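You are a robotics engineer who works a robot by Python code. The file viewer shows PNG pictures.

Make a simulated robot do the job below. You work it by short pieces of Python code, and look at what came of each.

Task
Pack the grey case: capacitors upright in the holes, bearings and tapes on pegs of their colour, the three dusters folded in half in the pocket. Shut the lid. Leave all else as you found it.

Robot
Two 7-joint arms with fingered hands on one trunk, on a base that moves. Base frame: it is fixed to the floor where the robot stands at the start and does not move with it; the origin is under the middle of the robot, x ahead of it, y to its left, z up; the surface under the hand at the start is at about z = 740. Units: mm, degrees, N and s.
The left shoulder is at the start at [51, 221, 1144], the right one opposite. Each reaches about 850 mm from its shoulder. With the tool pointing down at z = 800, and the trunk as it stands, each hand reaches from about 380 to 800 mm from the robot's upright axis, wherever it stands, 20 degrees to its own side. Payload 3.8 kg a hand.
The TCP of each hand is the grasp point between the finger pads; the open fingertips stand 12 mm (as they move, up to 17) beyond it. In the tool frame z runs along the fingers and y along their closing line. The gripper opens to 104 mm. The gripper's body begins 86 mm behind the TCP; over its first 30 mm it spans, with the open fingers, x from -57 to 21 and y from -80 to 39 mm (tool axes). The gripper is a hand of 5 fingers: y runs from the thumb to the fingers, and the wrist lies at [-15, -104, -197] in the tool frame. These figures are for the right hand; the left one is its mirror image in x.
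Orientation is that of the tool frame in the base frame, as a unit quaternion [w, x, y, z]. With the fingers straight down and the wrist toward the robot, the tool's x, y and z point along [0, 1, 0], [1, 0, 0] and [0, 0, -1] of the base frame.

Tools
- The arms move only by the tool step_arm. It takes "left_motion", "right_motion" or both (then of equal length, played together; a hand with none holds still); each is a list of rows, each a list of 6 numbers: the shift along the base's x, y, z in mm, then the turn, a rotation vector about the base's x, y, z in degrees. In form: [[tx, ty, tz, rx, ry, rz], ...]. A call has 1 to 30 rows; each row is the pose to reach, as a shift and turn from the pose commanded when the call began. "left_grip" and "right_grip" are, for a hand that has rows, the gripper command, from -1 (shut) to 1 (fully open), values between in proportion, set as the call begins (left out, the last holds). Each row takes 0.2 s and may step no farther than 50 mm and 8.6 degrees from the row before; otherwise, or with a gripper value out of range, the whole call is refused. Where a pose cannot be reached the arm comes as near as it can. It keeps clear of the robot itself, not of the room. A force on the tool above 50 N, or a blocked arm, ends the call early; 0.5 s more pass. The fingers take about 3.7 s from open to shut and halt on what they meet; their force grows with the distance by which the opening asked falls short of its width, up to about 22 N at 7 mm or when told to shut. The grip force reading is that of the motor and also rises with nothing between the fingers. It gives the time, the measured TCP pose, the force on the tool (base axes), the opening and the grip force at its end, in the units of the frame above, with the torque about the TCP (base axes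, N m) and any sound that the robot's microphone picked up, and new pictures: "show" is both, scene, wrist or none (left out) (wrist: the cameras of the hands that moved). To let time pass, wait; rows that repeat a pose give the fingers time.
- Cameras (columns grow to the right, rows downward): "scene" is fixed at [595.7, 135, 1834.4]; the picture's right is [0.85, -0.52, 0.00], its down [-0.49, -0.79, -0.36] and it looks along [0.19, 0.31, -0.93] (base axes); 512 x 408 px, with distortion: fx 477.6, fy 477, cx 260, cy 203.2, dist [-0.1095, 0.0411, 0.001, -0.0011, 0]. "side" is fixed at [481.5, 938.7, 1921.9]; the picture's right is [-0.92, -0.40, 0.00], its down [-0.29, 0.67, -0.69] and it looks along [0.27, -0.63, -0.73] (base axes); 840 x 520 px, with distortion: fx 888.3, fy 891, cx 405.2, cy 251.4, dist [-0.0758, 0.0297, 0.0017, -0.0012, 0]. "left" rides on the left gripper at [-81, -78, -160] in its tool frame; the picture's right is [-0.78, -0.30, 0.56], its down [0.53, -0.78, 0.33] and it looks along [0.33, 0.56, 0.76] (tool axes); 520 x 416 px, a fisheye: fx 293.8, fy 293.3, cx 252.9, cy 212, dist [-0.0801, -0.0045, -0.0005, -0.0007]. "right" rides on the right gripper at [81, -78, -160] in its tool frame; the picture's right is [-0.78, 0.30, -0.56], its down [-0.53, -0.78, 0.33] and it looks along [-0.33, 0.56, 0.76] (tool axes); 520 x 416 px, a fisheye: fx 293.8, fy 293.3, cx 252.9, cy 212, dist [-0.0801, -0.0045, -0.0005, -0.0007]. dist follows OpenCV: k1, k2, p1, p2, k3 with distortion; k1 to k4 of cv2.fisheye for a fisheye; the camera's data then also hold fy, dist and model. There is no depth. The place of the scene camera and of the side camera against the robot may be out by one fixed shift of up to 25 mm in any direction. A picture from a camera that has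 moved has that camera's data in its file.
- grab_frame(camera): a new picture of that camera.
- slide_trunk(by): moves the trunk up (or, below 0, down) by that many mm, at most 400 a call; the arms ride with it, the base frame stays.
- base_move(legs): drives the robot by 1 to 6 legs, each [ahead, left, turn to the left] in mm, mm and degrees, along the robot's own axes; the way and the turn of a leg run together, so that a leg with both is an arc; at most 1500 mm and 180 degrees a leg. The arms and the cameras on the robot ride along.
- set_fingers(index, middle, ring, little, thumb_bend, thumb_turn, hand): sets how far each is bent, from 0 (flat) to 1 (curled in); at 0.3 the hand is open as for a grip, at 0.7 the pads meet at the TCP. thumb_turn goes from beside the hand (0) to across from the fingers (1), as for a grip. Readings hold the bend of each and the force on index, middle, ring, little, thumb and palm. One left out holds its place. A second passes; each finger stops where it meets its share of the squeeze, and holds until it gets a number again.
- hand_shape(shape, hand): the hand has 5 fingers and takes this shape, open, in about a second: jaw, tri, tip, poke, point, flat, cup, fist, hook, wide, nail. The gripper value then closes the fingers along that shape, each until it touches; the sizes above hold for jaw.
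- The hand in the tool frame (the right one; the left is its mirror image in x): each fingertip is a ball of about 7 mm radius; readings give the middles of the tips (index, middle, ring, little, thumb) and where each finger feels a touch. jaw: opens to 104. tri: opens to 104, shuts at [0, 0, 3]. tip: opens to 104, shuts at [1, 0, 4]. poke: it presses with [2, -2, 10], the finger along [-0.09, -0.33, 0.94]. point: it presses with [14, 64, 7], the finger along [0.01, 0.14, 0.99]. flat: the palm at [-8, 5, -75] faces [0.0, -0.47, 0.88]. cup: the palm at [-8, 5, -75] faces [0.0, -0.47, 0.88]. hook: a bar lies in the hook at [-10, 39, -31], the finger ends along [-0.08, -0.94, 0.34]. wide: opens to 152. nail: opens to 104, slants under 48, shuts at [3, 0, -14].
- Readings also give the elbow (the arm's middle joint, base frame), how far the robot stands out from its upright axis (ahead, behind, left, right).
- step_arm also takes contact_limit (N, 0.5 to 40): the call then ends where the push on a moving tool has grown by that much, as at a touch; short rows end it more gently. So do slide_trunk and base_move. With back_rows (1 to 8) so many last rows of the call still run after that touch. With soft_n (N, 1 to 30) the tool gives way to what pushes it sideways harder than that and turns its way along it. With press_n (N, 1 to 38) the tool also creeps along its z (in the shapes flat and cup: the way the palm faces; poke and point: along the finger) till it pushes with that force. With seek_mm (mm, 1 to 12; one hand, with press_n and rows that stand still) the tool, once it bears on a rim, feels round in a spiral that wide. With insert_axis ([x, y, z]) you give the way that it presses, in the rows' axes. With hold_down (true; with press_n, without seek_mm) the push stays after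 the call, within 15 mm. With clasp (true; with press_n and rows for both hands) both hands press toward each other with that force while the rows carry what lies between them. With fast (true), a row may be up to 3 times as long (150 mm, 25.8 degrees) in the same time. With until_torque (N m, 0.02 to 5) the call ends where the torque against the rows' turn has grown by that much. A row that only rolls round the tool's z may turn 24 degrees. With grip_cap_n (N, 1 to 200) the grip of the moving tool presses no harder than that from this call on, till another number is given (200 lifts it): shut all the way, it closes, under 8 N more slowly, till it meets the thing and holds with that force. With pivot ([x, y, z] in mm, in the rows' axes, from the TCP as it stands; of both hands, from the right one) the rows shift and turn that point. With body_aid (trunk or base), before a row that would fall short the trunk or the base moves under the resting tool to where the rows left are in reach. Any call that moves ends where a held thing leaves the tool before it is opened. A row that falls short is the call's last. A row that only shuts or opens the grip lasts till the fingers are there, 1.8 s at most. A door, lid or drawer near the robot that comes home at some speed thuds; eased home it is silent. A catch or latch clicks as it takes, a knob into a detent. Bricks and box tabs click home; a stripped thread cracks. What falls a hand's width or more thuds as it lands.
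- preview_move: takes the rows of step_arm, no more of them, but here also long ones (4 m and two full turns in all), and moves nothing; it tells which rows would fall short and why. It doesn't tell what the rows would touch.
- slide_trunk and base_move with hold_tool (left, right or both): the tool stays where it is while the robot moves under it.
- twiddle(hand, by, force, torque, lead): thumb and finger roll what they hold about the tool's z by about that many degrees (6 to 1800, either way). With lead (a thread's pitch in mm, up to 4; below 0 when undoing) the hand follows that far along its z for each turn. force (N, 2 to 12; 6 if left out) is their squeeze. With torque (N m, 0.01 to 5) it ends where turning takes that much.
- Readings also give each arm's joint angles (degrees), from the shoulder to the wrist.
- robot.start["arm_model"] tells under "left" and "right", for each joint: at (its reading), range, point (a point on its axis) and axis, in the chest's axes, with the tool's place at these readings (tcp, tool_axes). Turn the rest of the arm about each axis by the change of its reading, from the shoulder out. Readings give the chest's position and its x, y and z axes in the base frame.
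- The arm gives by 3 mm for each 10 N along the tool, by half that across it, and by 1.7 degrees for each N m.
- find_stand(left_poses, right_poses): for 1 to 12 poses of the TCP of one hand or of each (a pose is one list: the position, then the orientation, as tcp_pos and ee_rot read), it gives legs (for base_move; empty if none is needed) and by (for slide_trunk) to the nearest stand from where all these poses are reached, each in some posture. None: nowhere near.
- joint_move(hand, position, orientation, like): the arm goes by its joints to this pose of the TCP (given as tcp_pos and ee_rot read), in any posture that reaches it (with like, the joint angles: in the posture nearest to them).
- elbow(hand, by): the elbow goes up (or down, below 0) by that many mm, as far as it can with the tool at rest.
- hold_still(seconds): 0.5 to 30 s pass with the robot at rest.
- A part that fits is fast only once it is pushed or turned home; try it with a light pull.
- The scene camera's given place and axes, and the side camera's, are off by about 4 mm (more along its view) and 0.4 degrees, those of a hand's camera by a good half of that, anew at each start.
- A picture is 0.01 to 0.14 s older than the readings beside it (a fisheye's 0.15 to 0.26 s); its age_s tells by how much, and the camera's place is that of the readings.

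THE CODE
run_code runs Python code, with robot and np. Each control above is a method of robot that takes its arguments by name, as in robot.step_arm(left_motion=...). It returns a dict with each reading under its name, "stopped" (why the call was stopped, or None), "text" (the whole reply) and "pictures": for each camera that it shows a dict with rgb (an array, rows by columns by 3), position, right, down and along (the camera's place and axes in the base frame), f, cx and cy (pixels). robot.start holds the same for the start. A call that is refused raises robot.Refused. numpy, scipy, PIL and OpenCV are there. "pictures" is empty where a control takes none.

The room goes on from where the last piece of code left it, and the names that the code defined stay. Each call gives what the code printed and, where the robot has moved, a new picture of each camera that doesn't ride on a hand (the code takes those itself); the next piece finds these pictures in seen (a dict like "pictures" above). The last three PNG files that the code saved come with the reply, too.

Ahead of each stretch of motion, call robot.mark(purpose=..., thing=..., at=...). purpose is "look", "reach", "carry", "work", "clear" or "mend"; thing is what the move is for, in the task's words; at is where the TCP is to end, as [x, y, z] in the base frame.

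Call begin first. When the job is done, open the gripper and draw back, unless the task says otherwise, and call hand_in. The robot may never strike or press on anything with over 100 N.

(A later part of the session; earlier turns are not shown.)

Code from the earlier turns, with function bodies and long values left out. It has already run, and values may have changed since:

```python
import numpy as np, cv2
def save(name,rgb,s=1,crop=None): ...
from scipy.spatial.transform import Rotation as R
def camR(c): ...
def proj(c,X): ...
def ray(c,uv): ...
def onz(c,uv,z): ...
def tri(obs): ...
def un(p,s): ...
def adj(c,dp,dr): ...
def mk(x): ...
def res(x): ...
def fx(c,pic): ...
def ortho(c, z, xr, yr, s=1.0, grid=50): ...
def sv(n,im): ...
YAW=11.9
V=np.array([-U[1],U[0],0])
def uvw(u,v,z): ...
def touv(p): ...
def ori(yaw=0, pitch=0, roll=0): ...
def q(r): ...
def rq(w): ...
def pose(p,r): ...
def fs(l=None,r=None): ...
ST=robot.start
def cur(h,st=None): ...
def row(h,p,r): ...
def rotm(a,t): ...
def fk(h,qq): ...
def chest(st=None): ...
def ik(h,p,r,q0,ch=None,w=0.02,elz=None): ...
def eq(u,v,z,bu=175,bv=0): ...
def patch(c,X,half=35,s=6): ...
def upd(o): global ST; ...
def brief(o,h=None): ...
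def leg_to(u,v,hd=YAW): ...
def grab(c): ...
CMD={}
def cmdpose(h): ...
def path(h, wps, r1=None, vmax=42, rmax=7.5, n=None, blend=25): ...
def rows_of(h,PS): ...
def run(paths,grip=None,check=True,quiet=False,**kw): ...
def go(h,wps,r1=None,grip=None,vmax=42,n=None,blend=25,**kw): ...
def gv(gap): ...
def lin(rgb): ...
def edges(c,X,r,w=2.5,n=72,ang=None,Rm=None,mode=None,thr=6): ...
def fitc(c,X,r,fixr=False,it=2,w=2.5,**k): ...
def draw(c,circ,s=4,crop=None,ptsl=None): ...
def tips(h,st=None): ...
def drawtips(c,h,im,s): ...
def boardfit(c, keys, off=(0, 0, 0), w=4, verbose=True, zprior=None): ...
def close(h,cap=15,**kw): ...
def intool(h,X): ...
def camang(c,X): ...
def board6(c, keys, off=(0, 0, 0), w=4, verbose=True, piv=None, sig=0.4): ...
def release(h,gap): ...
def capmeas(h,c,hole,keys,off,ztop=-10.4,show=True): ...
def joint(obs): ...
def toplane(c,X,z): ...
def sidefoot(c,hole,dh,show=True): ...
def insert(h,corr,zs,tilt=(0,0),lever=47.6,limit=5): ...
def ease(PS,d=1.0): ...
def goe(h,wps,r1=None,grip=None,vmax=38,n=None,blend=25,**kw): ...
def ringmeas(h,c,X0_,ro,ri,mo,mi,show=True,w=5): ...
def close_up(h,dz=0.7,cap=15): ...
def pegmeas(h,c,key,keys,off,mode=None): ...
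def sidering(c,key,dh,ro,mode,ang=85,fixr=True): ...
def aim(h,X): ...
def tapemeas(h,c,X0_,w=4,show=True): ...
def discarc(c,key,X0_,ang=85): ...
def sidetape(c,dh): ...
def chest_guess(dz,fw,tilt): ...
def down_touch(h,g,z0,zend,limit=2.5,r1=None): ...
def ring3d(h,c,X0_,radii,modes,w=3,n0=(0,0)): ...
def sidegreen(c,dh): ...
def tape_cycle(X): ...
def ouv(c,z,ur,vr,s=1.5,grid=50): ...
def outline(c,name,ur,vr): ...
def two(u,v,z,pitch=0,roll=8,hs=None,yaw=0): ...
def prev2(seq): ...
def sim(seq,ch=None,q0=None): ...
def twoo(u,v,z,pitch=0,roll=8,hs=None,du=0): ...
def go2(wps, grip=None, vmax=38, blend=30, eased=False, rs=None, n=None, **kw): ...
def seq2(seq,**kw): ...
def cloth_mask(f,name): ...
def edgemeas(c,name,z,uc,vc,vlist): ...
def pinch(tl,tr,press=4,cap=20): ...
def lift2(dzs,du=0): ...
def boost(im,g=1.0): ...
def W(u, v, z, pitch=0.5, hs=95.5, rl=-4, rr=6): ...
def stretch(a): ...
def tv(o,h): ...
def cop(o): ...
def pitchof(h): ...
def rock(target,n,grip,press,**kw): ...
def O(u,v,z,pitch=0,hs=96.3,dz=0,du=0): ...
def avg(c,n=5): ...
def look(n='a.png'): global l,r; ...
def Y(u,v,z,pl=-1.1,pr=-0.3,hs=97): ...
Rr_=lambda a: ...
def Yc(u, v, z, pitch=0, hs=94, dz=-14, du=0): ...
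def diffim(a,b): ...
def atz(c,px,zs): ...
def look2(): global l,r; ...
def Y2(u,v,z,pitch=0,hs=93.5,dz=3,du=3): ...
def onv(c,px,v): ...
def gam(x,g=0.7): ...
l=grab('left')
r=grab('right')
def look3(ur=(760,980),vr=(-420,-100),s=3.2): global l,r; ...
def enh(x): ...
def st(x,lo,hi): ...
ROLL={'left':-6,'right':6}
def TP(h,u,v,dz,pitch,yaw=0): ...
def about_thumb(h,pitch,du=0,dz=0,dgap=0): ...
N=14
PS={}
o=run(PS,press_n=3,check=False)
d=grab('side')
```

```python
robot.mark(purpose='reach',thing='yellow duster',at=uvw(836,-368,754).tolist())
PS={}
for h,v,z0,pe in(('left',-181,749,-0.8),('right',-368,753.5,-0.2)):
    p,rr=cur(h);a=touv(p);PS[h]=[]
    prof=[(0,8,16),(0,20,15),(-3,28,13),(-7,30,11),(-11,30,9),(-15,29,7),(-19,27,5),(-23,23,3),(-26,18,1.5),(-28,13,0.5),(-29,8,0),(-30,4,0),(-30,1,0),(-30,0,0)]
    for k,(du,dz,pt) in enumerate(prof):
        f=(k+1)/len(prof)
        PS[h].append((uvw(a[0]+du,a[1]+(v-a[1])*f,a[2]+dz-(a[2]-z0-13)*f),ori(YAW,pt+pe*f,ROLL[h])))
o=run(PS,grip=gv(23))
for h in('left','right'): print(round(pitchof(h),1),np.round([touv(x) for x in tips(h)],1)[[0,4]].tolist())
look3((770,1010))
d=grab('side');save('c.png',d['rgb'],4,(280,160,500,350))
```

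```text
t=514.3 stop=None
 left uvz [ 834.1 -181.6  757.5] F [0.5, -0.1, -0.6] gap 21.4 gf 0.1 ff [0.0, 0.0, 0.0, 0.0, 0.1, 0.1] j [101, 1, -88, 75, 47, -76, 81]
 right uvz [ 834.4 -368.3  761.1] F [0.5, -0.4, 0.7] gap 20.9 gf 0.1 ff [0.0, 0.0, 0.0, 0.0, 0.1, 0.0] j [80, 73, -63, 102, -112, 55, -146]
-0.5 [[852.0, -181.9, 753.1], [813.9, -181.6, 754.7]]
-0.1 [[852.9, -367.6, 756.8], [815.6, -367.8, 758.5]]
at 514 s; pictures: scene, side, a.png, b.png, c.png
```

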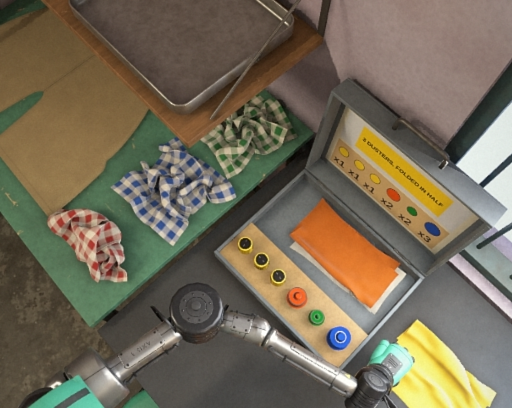

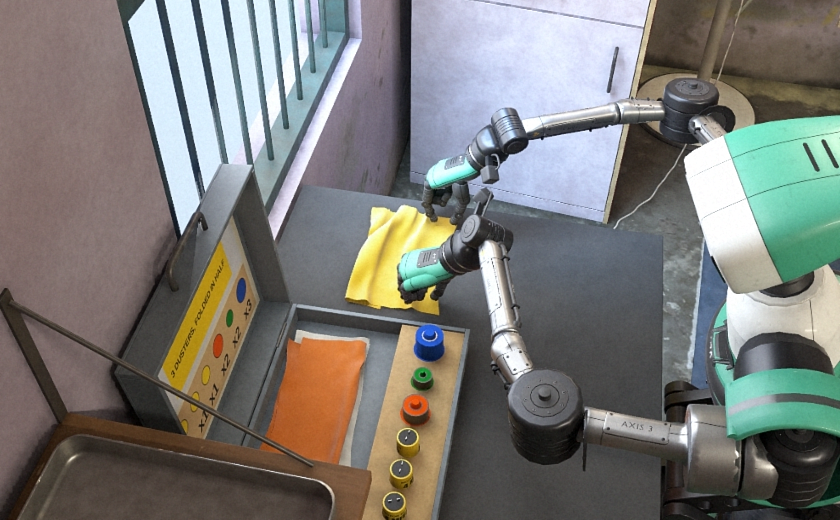

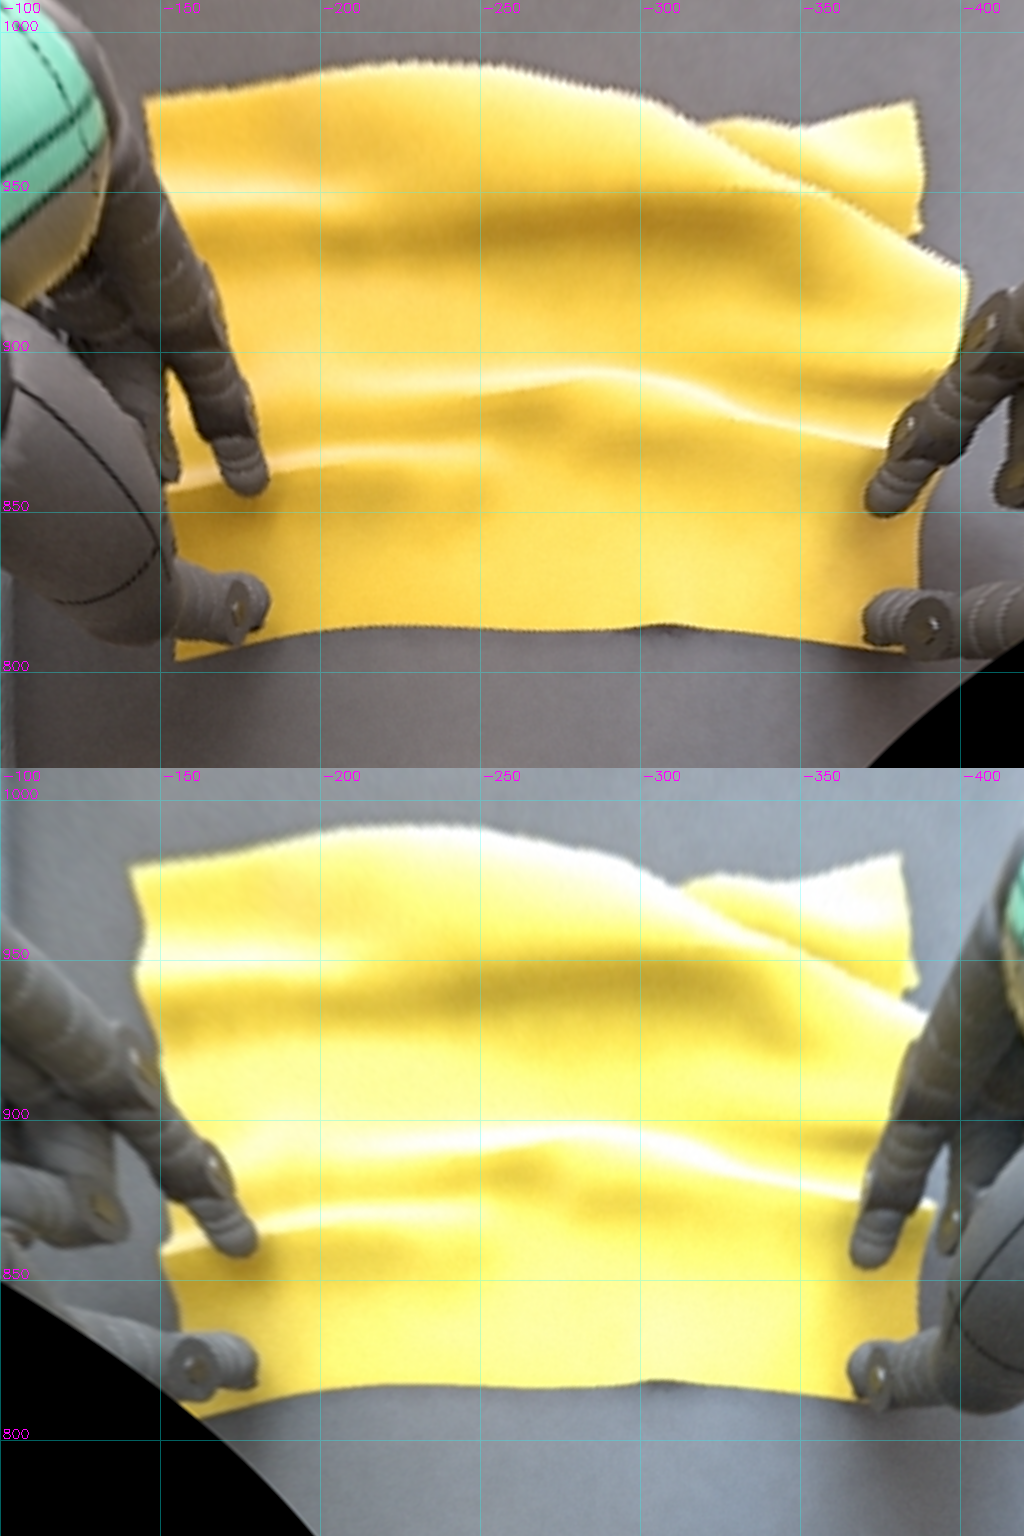

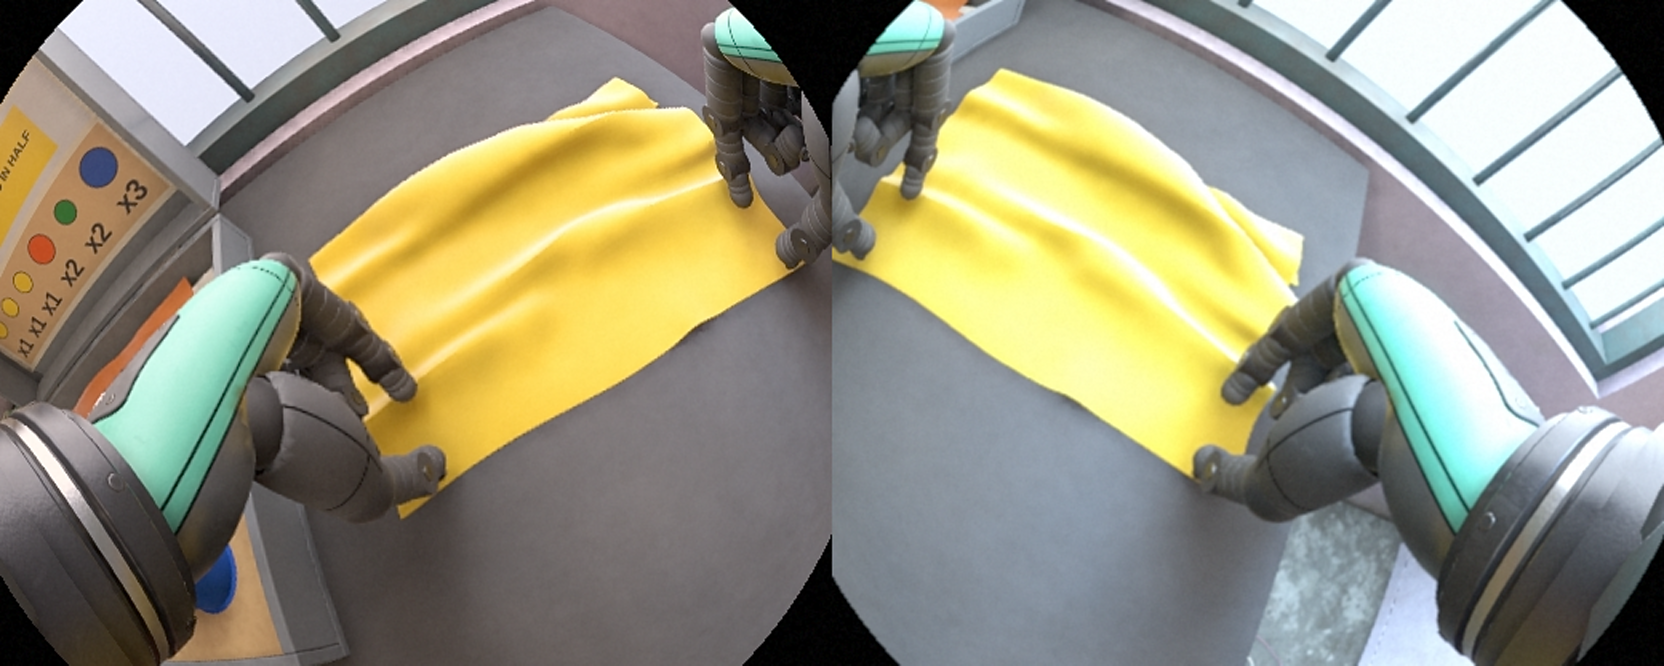

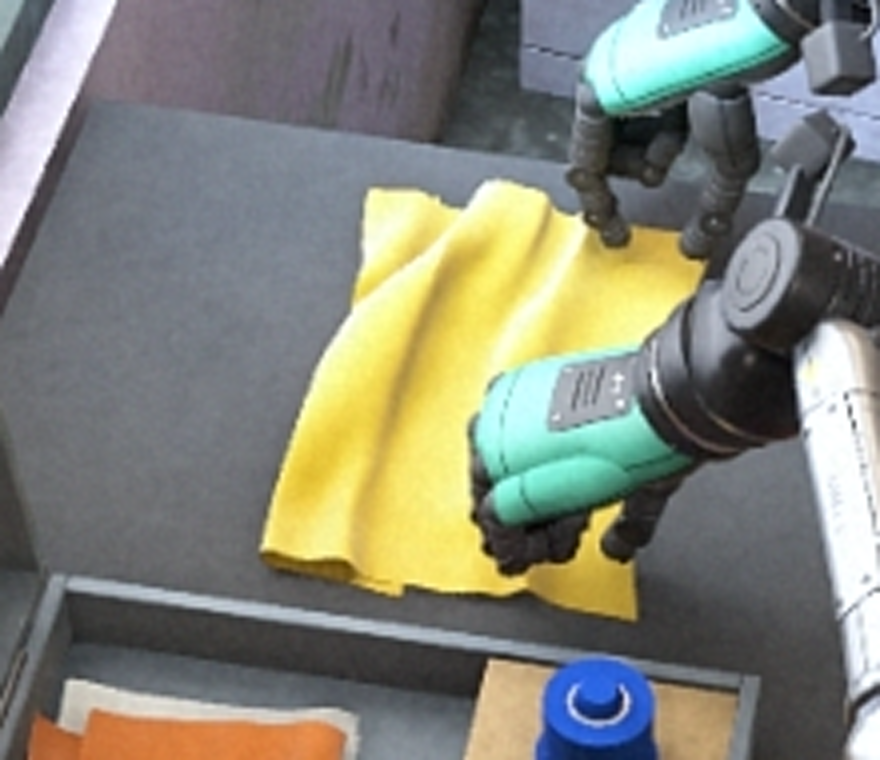

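```python
F0={h:touv(np.array(ST[h+'_contact_force'])) for h in('left','right')};T0={h:tv(ST,h) for h in('left','right')}
PS={'left':[(uvw(838,-181,z),ori(YAW,-0.8,-6)) for z in(753,750,749.5,749.5,749.5)],
    'right':[(uvw(839.5,-368,z),ori(YAW,-0.2,6)) for z in(757,754.5,754,754,754)]}
o=run(PS,press_n=6,check=False);cop(o)
print([round(pitchof(h),1) for h in PS])
look3((770,1010))
```

```text
t=515.8 stop=None
 left uvz [ 835.4 -181.8  749.7] F [-0.1, -0.8, 6.5] gap 23.9 gf 0.1 ff [0.1, 0.1, 0.1, 0.1, 0.1, 0.0] j [100, 1, -89, 74, 47, -75, 81]
 right uvz [ 837.4 -368.1  753.8] F [-3.5, -1.1, 8.3] gap 23.5 gf 5.4 ff [0.0, 0.1, 0.0, 0.1, 0.1, 0.1] j [79, 72, -64, 101, -113, 55, -147]
left F [-0.7 -0.6  7.1] t [16.  27.3 30. ] cop u -2.7 [[853.3, -182.2, 745.3], [815.2, -181.7, 746.9]]
right F [-4.1  0.1  7.6] t [ 17.5 180.3   0. ] cop u -17.8 [[854.5, -368.0, 750.7], [817.5, -367.7, 751.1]]
[np.float64(-0.4), np.float64(-0.1)]
at 516 s; pictures: scene, side, a.png, b.png
```

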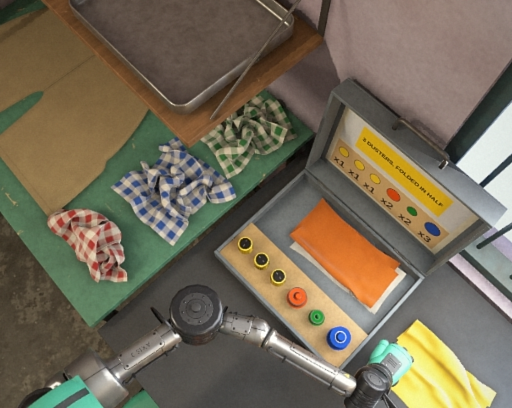

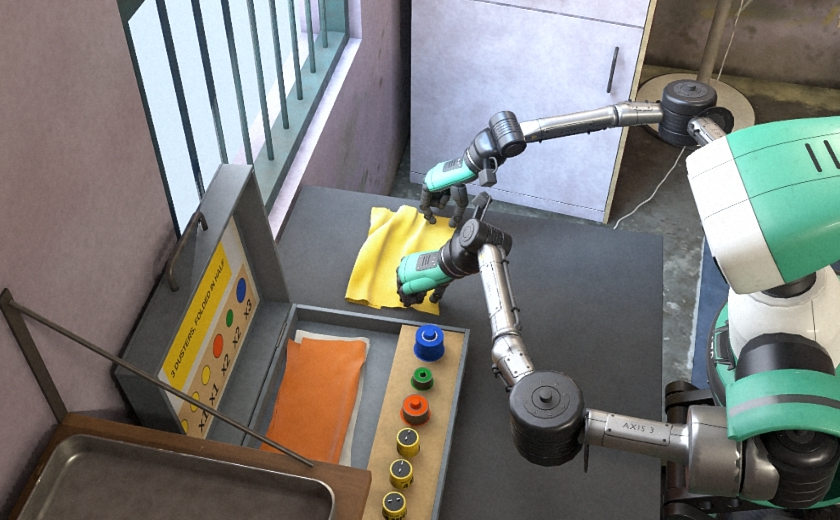

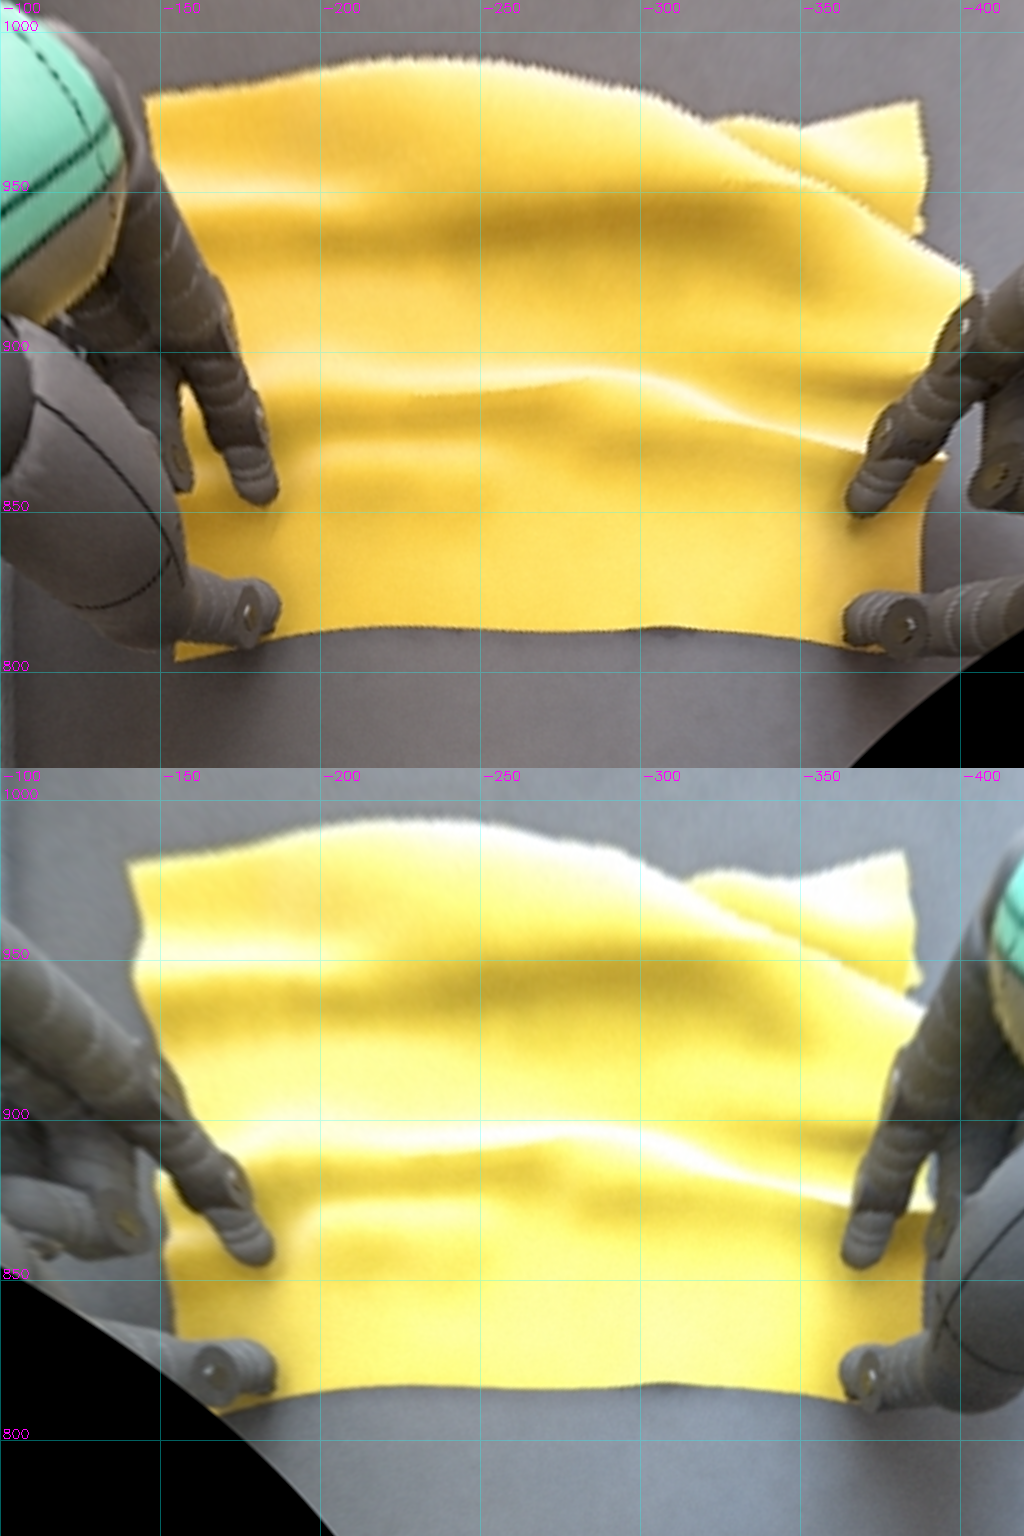

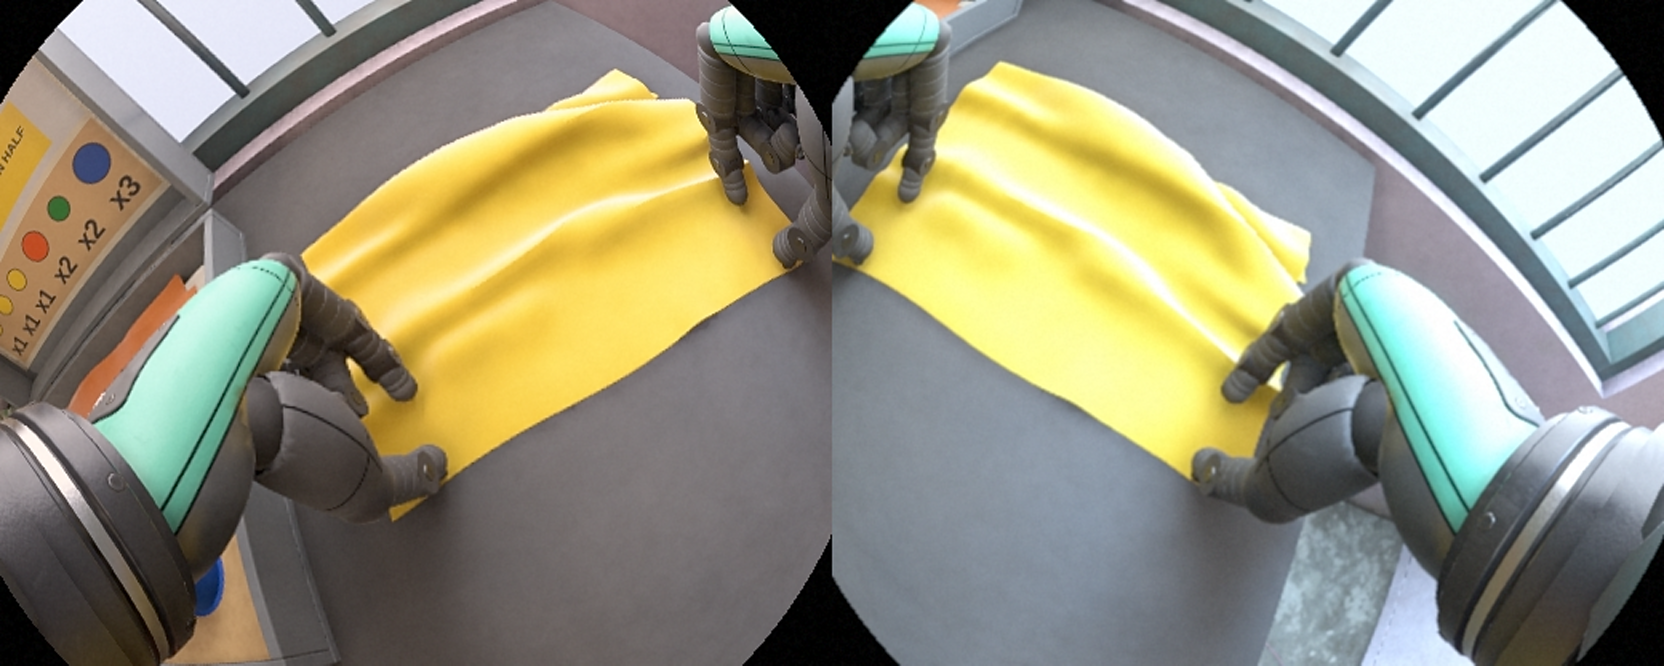

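```python
o=rock({'left':pitchof('left'),'right':-2.0},3,None,6)
```

```text
t=516.9 stop=None
 left uvz [ 835.3 -182.2  749.9] F [-0.6, -1.2, 5.1] gap 22.5 gf 0.1 ff [0.0, 0.0, 0.0, 0.1, 0.0, 0.1] j [100, 1, -89, 74, 47, -75, 81]
 right uvz [ 837.4 -368.5  753.1] F [-0.6, -0.2, 5.1] gap 17.2 gf 0.3 ff [0.0, 0.1, 0.1, 0.0, 0.0, 0.0] j [80, 71, -64, 100, -111, 57, -148]
left F [-1.3 -0.8  5.7] t [-7.2 62.8  0. ] cop u -8.5 [[853.3, -182.6, 745.5], [815.1, -182.1, 747.1]]
right F [-1.   0.4  4.4] t [16.  27.3 10. ] cop u -3.6 [[849.5, -367.4, 749.9], [823.4, -368.6, 751.0]]
[np.float64(-0.5), np.float64(-2.1)]
at 517 s; pictures: scene, side
```

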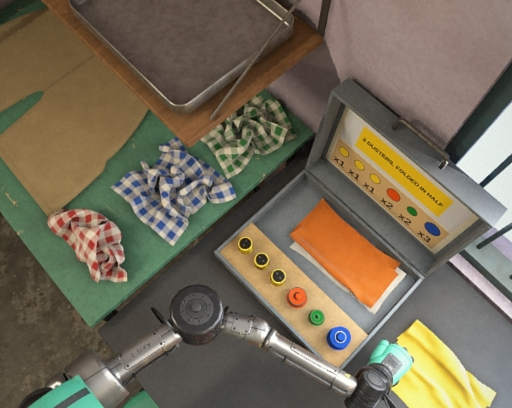

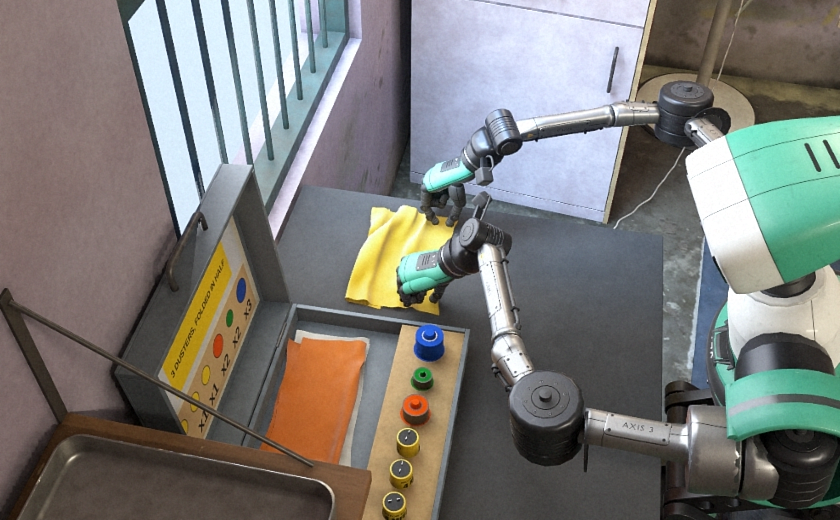

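```python
PS={h:[cur(h)]*6 for h in('left','right')};CMD.clear()
o=run(PS,grip=-1,check=False,press_n=6,grip_cap_n=11);cop(o)
look3((770,1010))
save('c.png',np.hstack([gam(l['rgb'][200:340,180:340],0.8),gam(r['rgb'][200:340,180:340],0.8)]),4.5)
```

```text
t=519.6 stop=None
 left uvz [ 836.  -181.1  747.4] F [1.1, 1.7, 7.1] gap 7.6 gf 11.3 ff [0.0, 0.0, 0.1, 0.0, 0.0, 0.1] j [100, 1, -89, 74, 46, -75, 81]
 right uvz [ 837.5 -368.2  751.8] F [0.1, -0.2, 4.2] gap 6.9 gf 10.5 ff [0.0, 0.1, 0.1, 0.0, 0.1, 0.1] j [80, 71, -64, 100, -112, 57, -148]
left F [1.  1.6 7.7] t [18.  37.1 10. ] cop u -6.2 [[838.0, -185.2, 745.8], [829.5, -180.2, 747.7]]
right F [-0.4  0.3  3.5] t [ 52.5 -41.7  10. ] cop u 13.0 [[842.3, -365.9, 749.8], [833.3, -367.3, 750.4]]
at 520 s; pictures: scene, side, a.png, b.png, c.png
```

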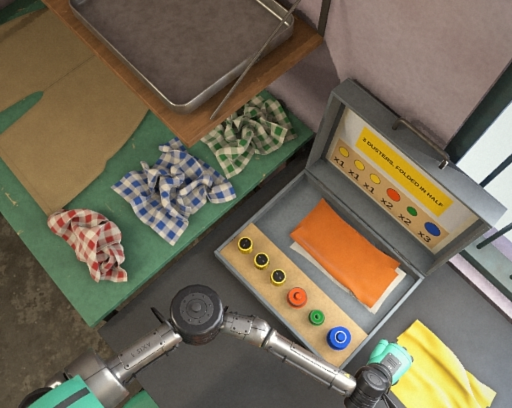

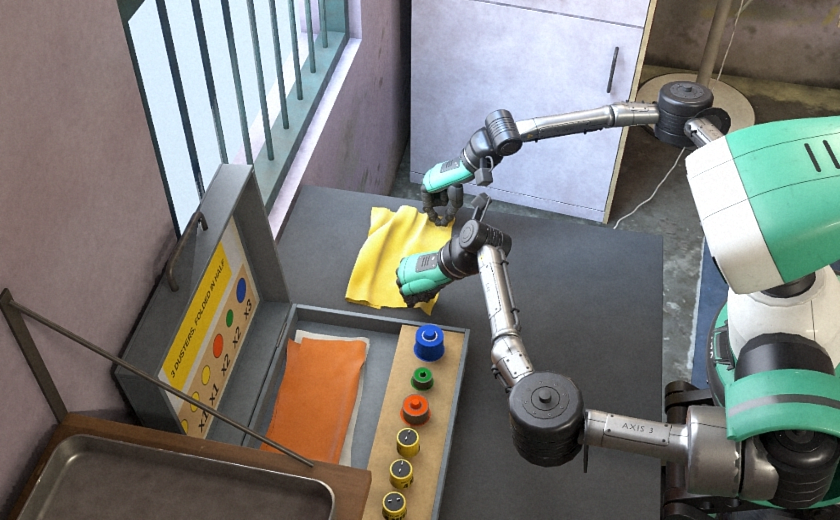

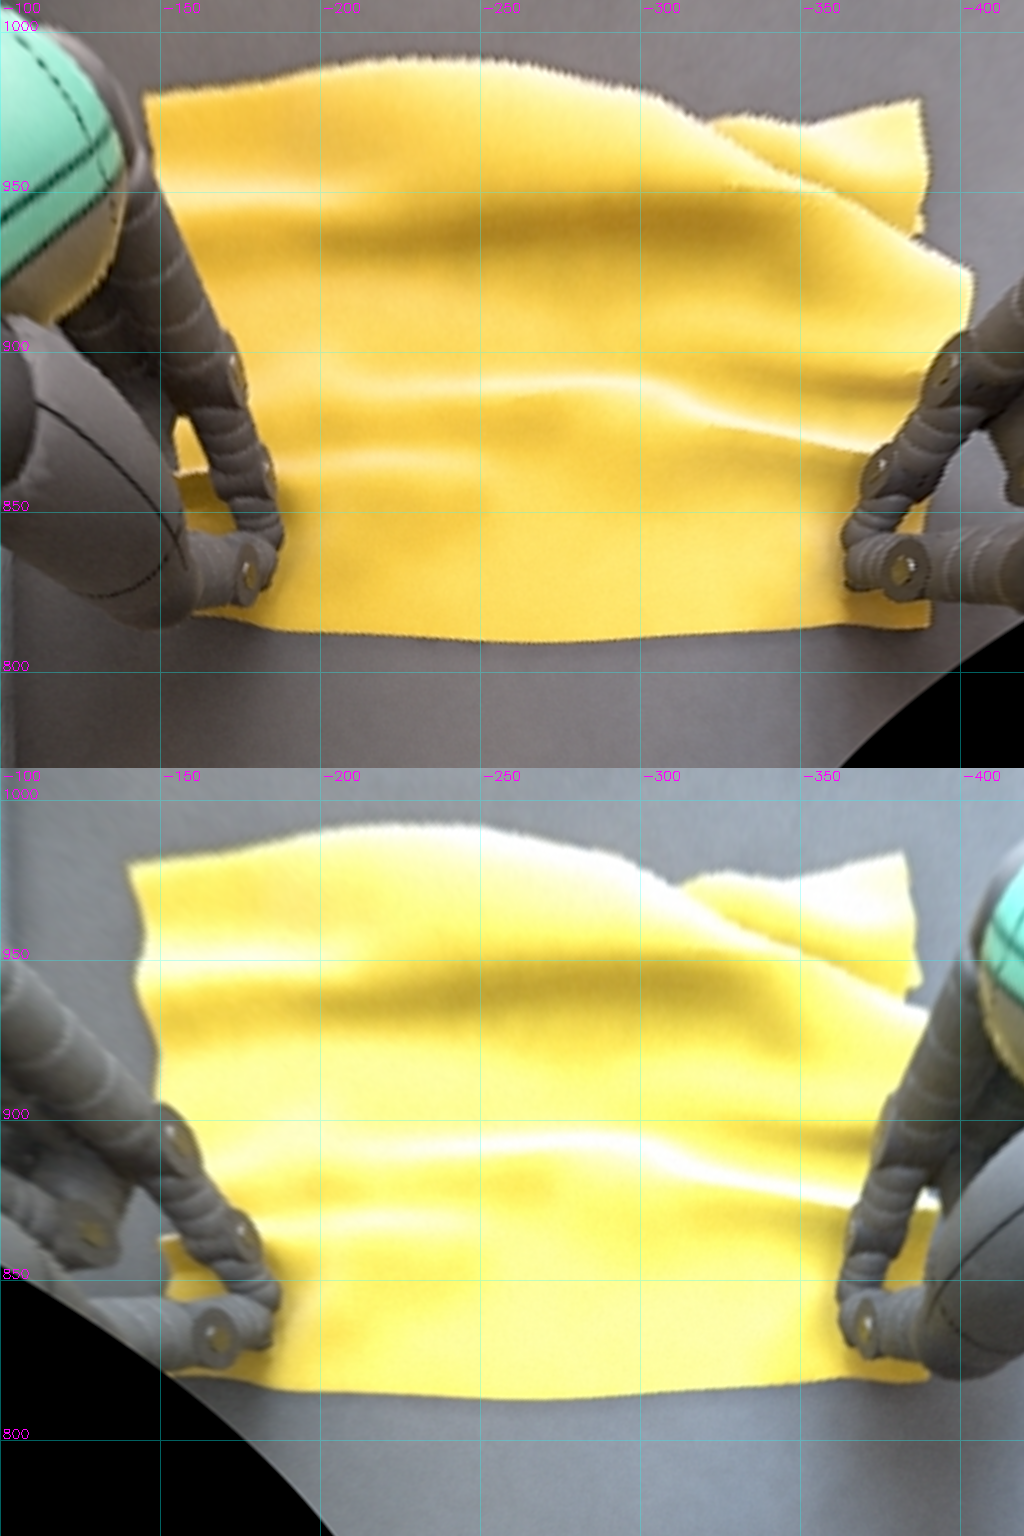

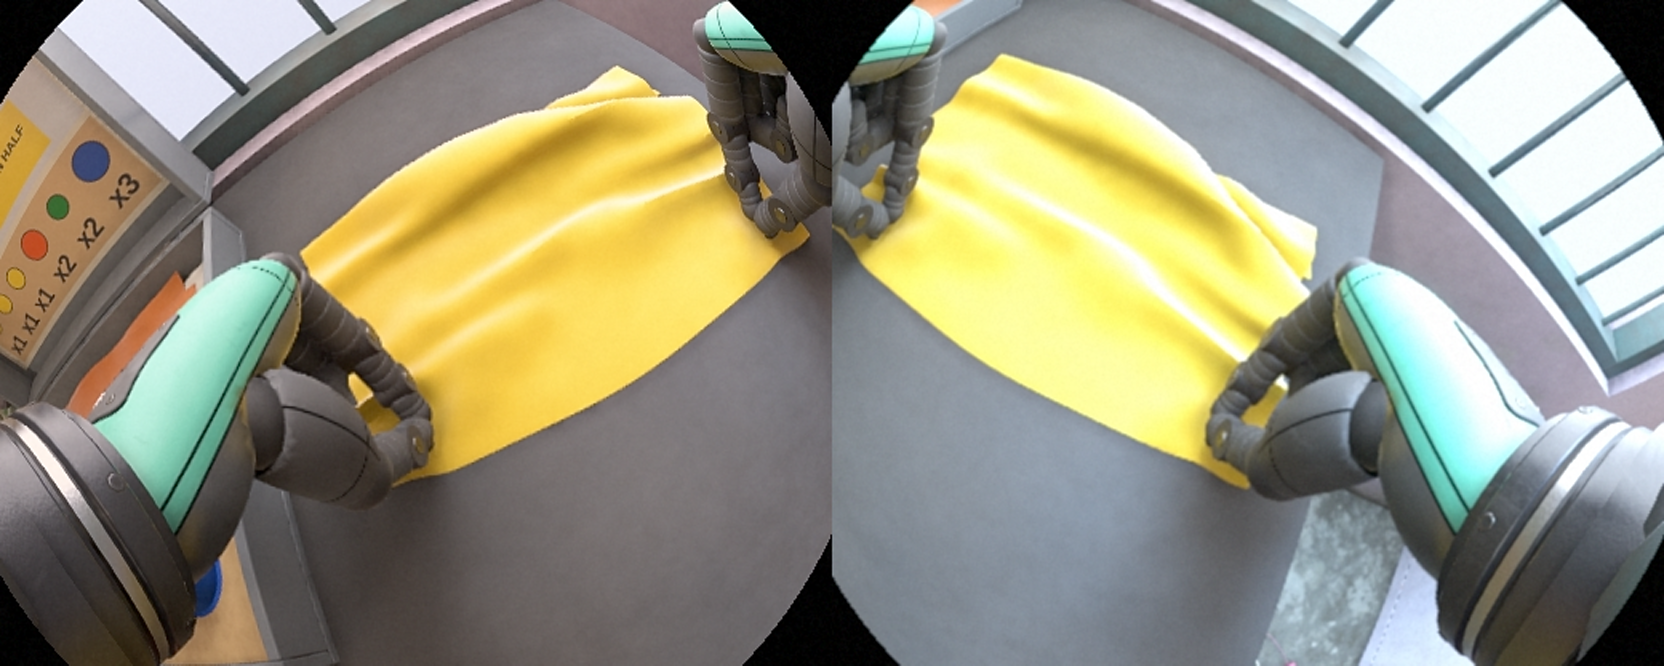

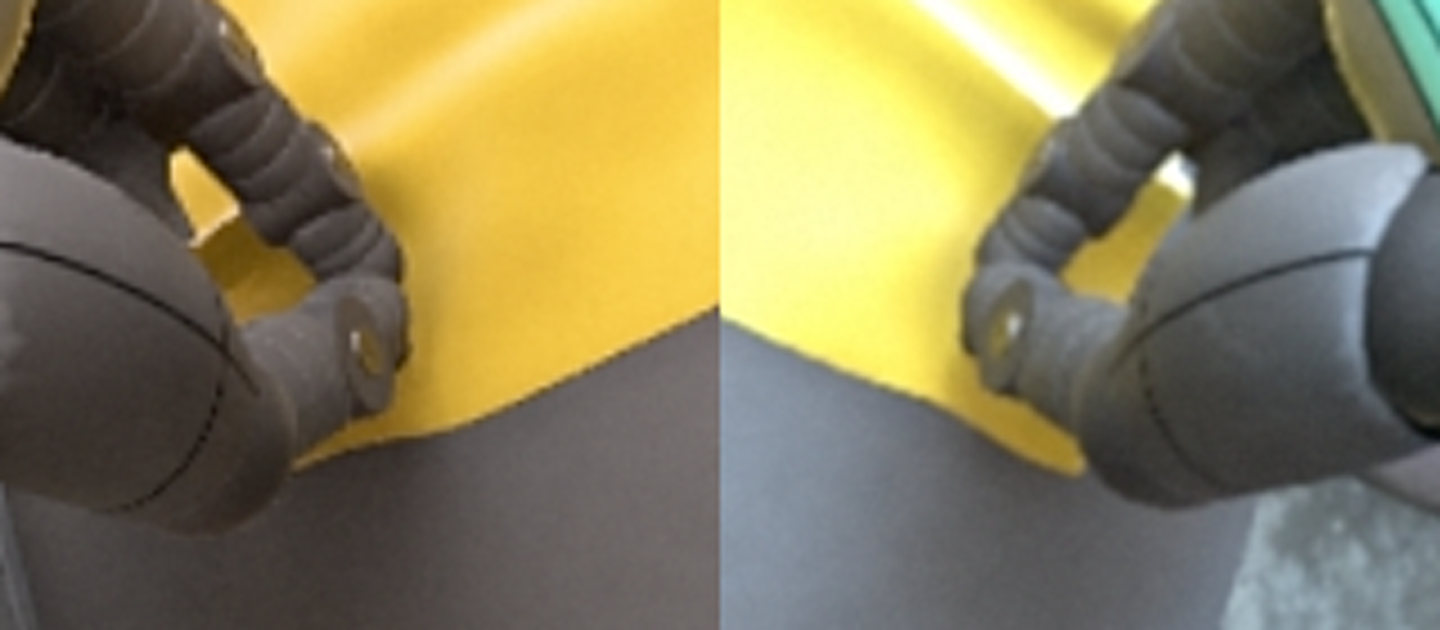

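```python
robot.mark(purpose='mend',thing='yellow duster',at=uvw(858,-368,755).tolist())
CMD.clear()
o=run({'left':[(uvw(836,-181,z),ori(YAW,-0.8,-6)) for z in(754,761,766)],'right':[(uvw(837.5,-368,z),ori(YAW,-1.8,6)) for z in(758,765,770)]})
look3((770,1010))
save('c.png',np.hstack([gam(l['rgb'][200:340,180:340],0.8),gam(r['rgb'][200:340,180:340],0.8)]),4.5)
```

```text
t=520.5 stop=stopped in row 3 (right hand): the held thing left the tool; the commanded pose is now the measured one
 left uvz [ 836.  -182.1  761.4] F [0.6, -0.1, -0.9] gap 3.2 gf 0.1 ff [0.1, 0.0, 0.1, 0.0, 0.0, 0.0] j [101, 1, -87, 74, 48, -76, 80]
 right uvz [ 838.  -368.3  767.8] F [0.8, -0.1, 0.6] gap 0.9 gf 0.1 ff [0.1, 0.1, 0.1, 0.1, 0.0, 0.0] j [81, 71, -62, 100, -110, 59, -148]
at 521 s; pictures: scene, side, a.png, b.png, c.png
```

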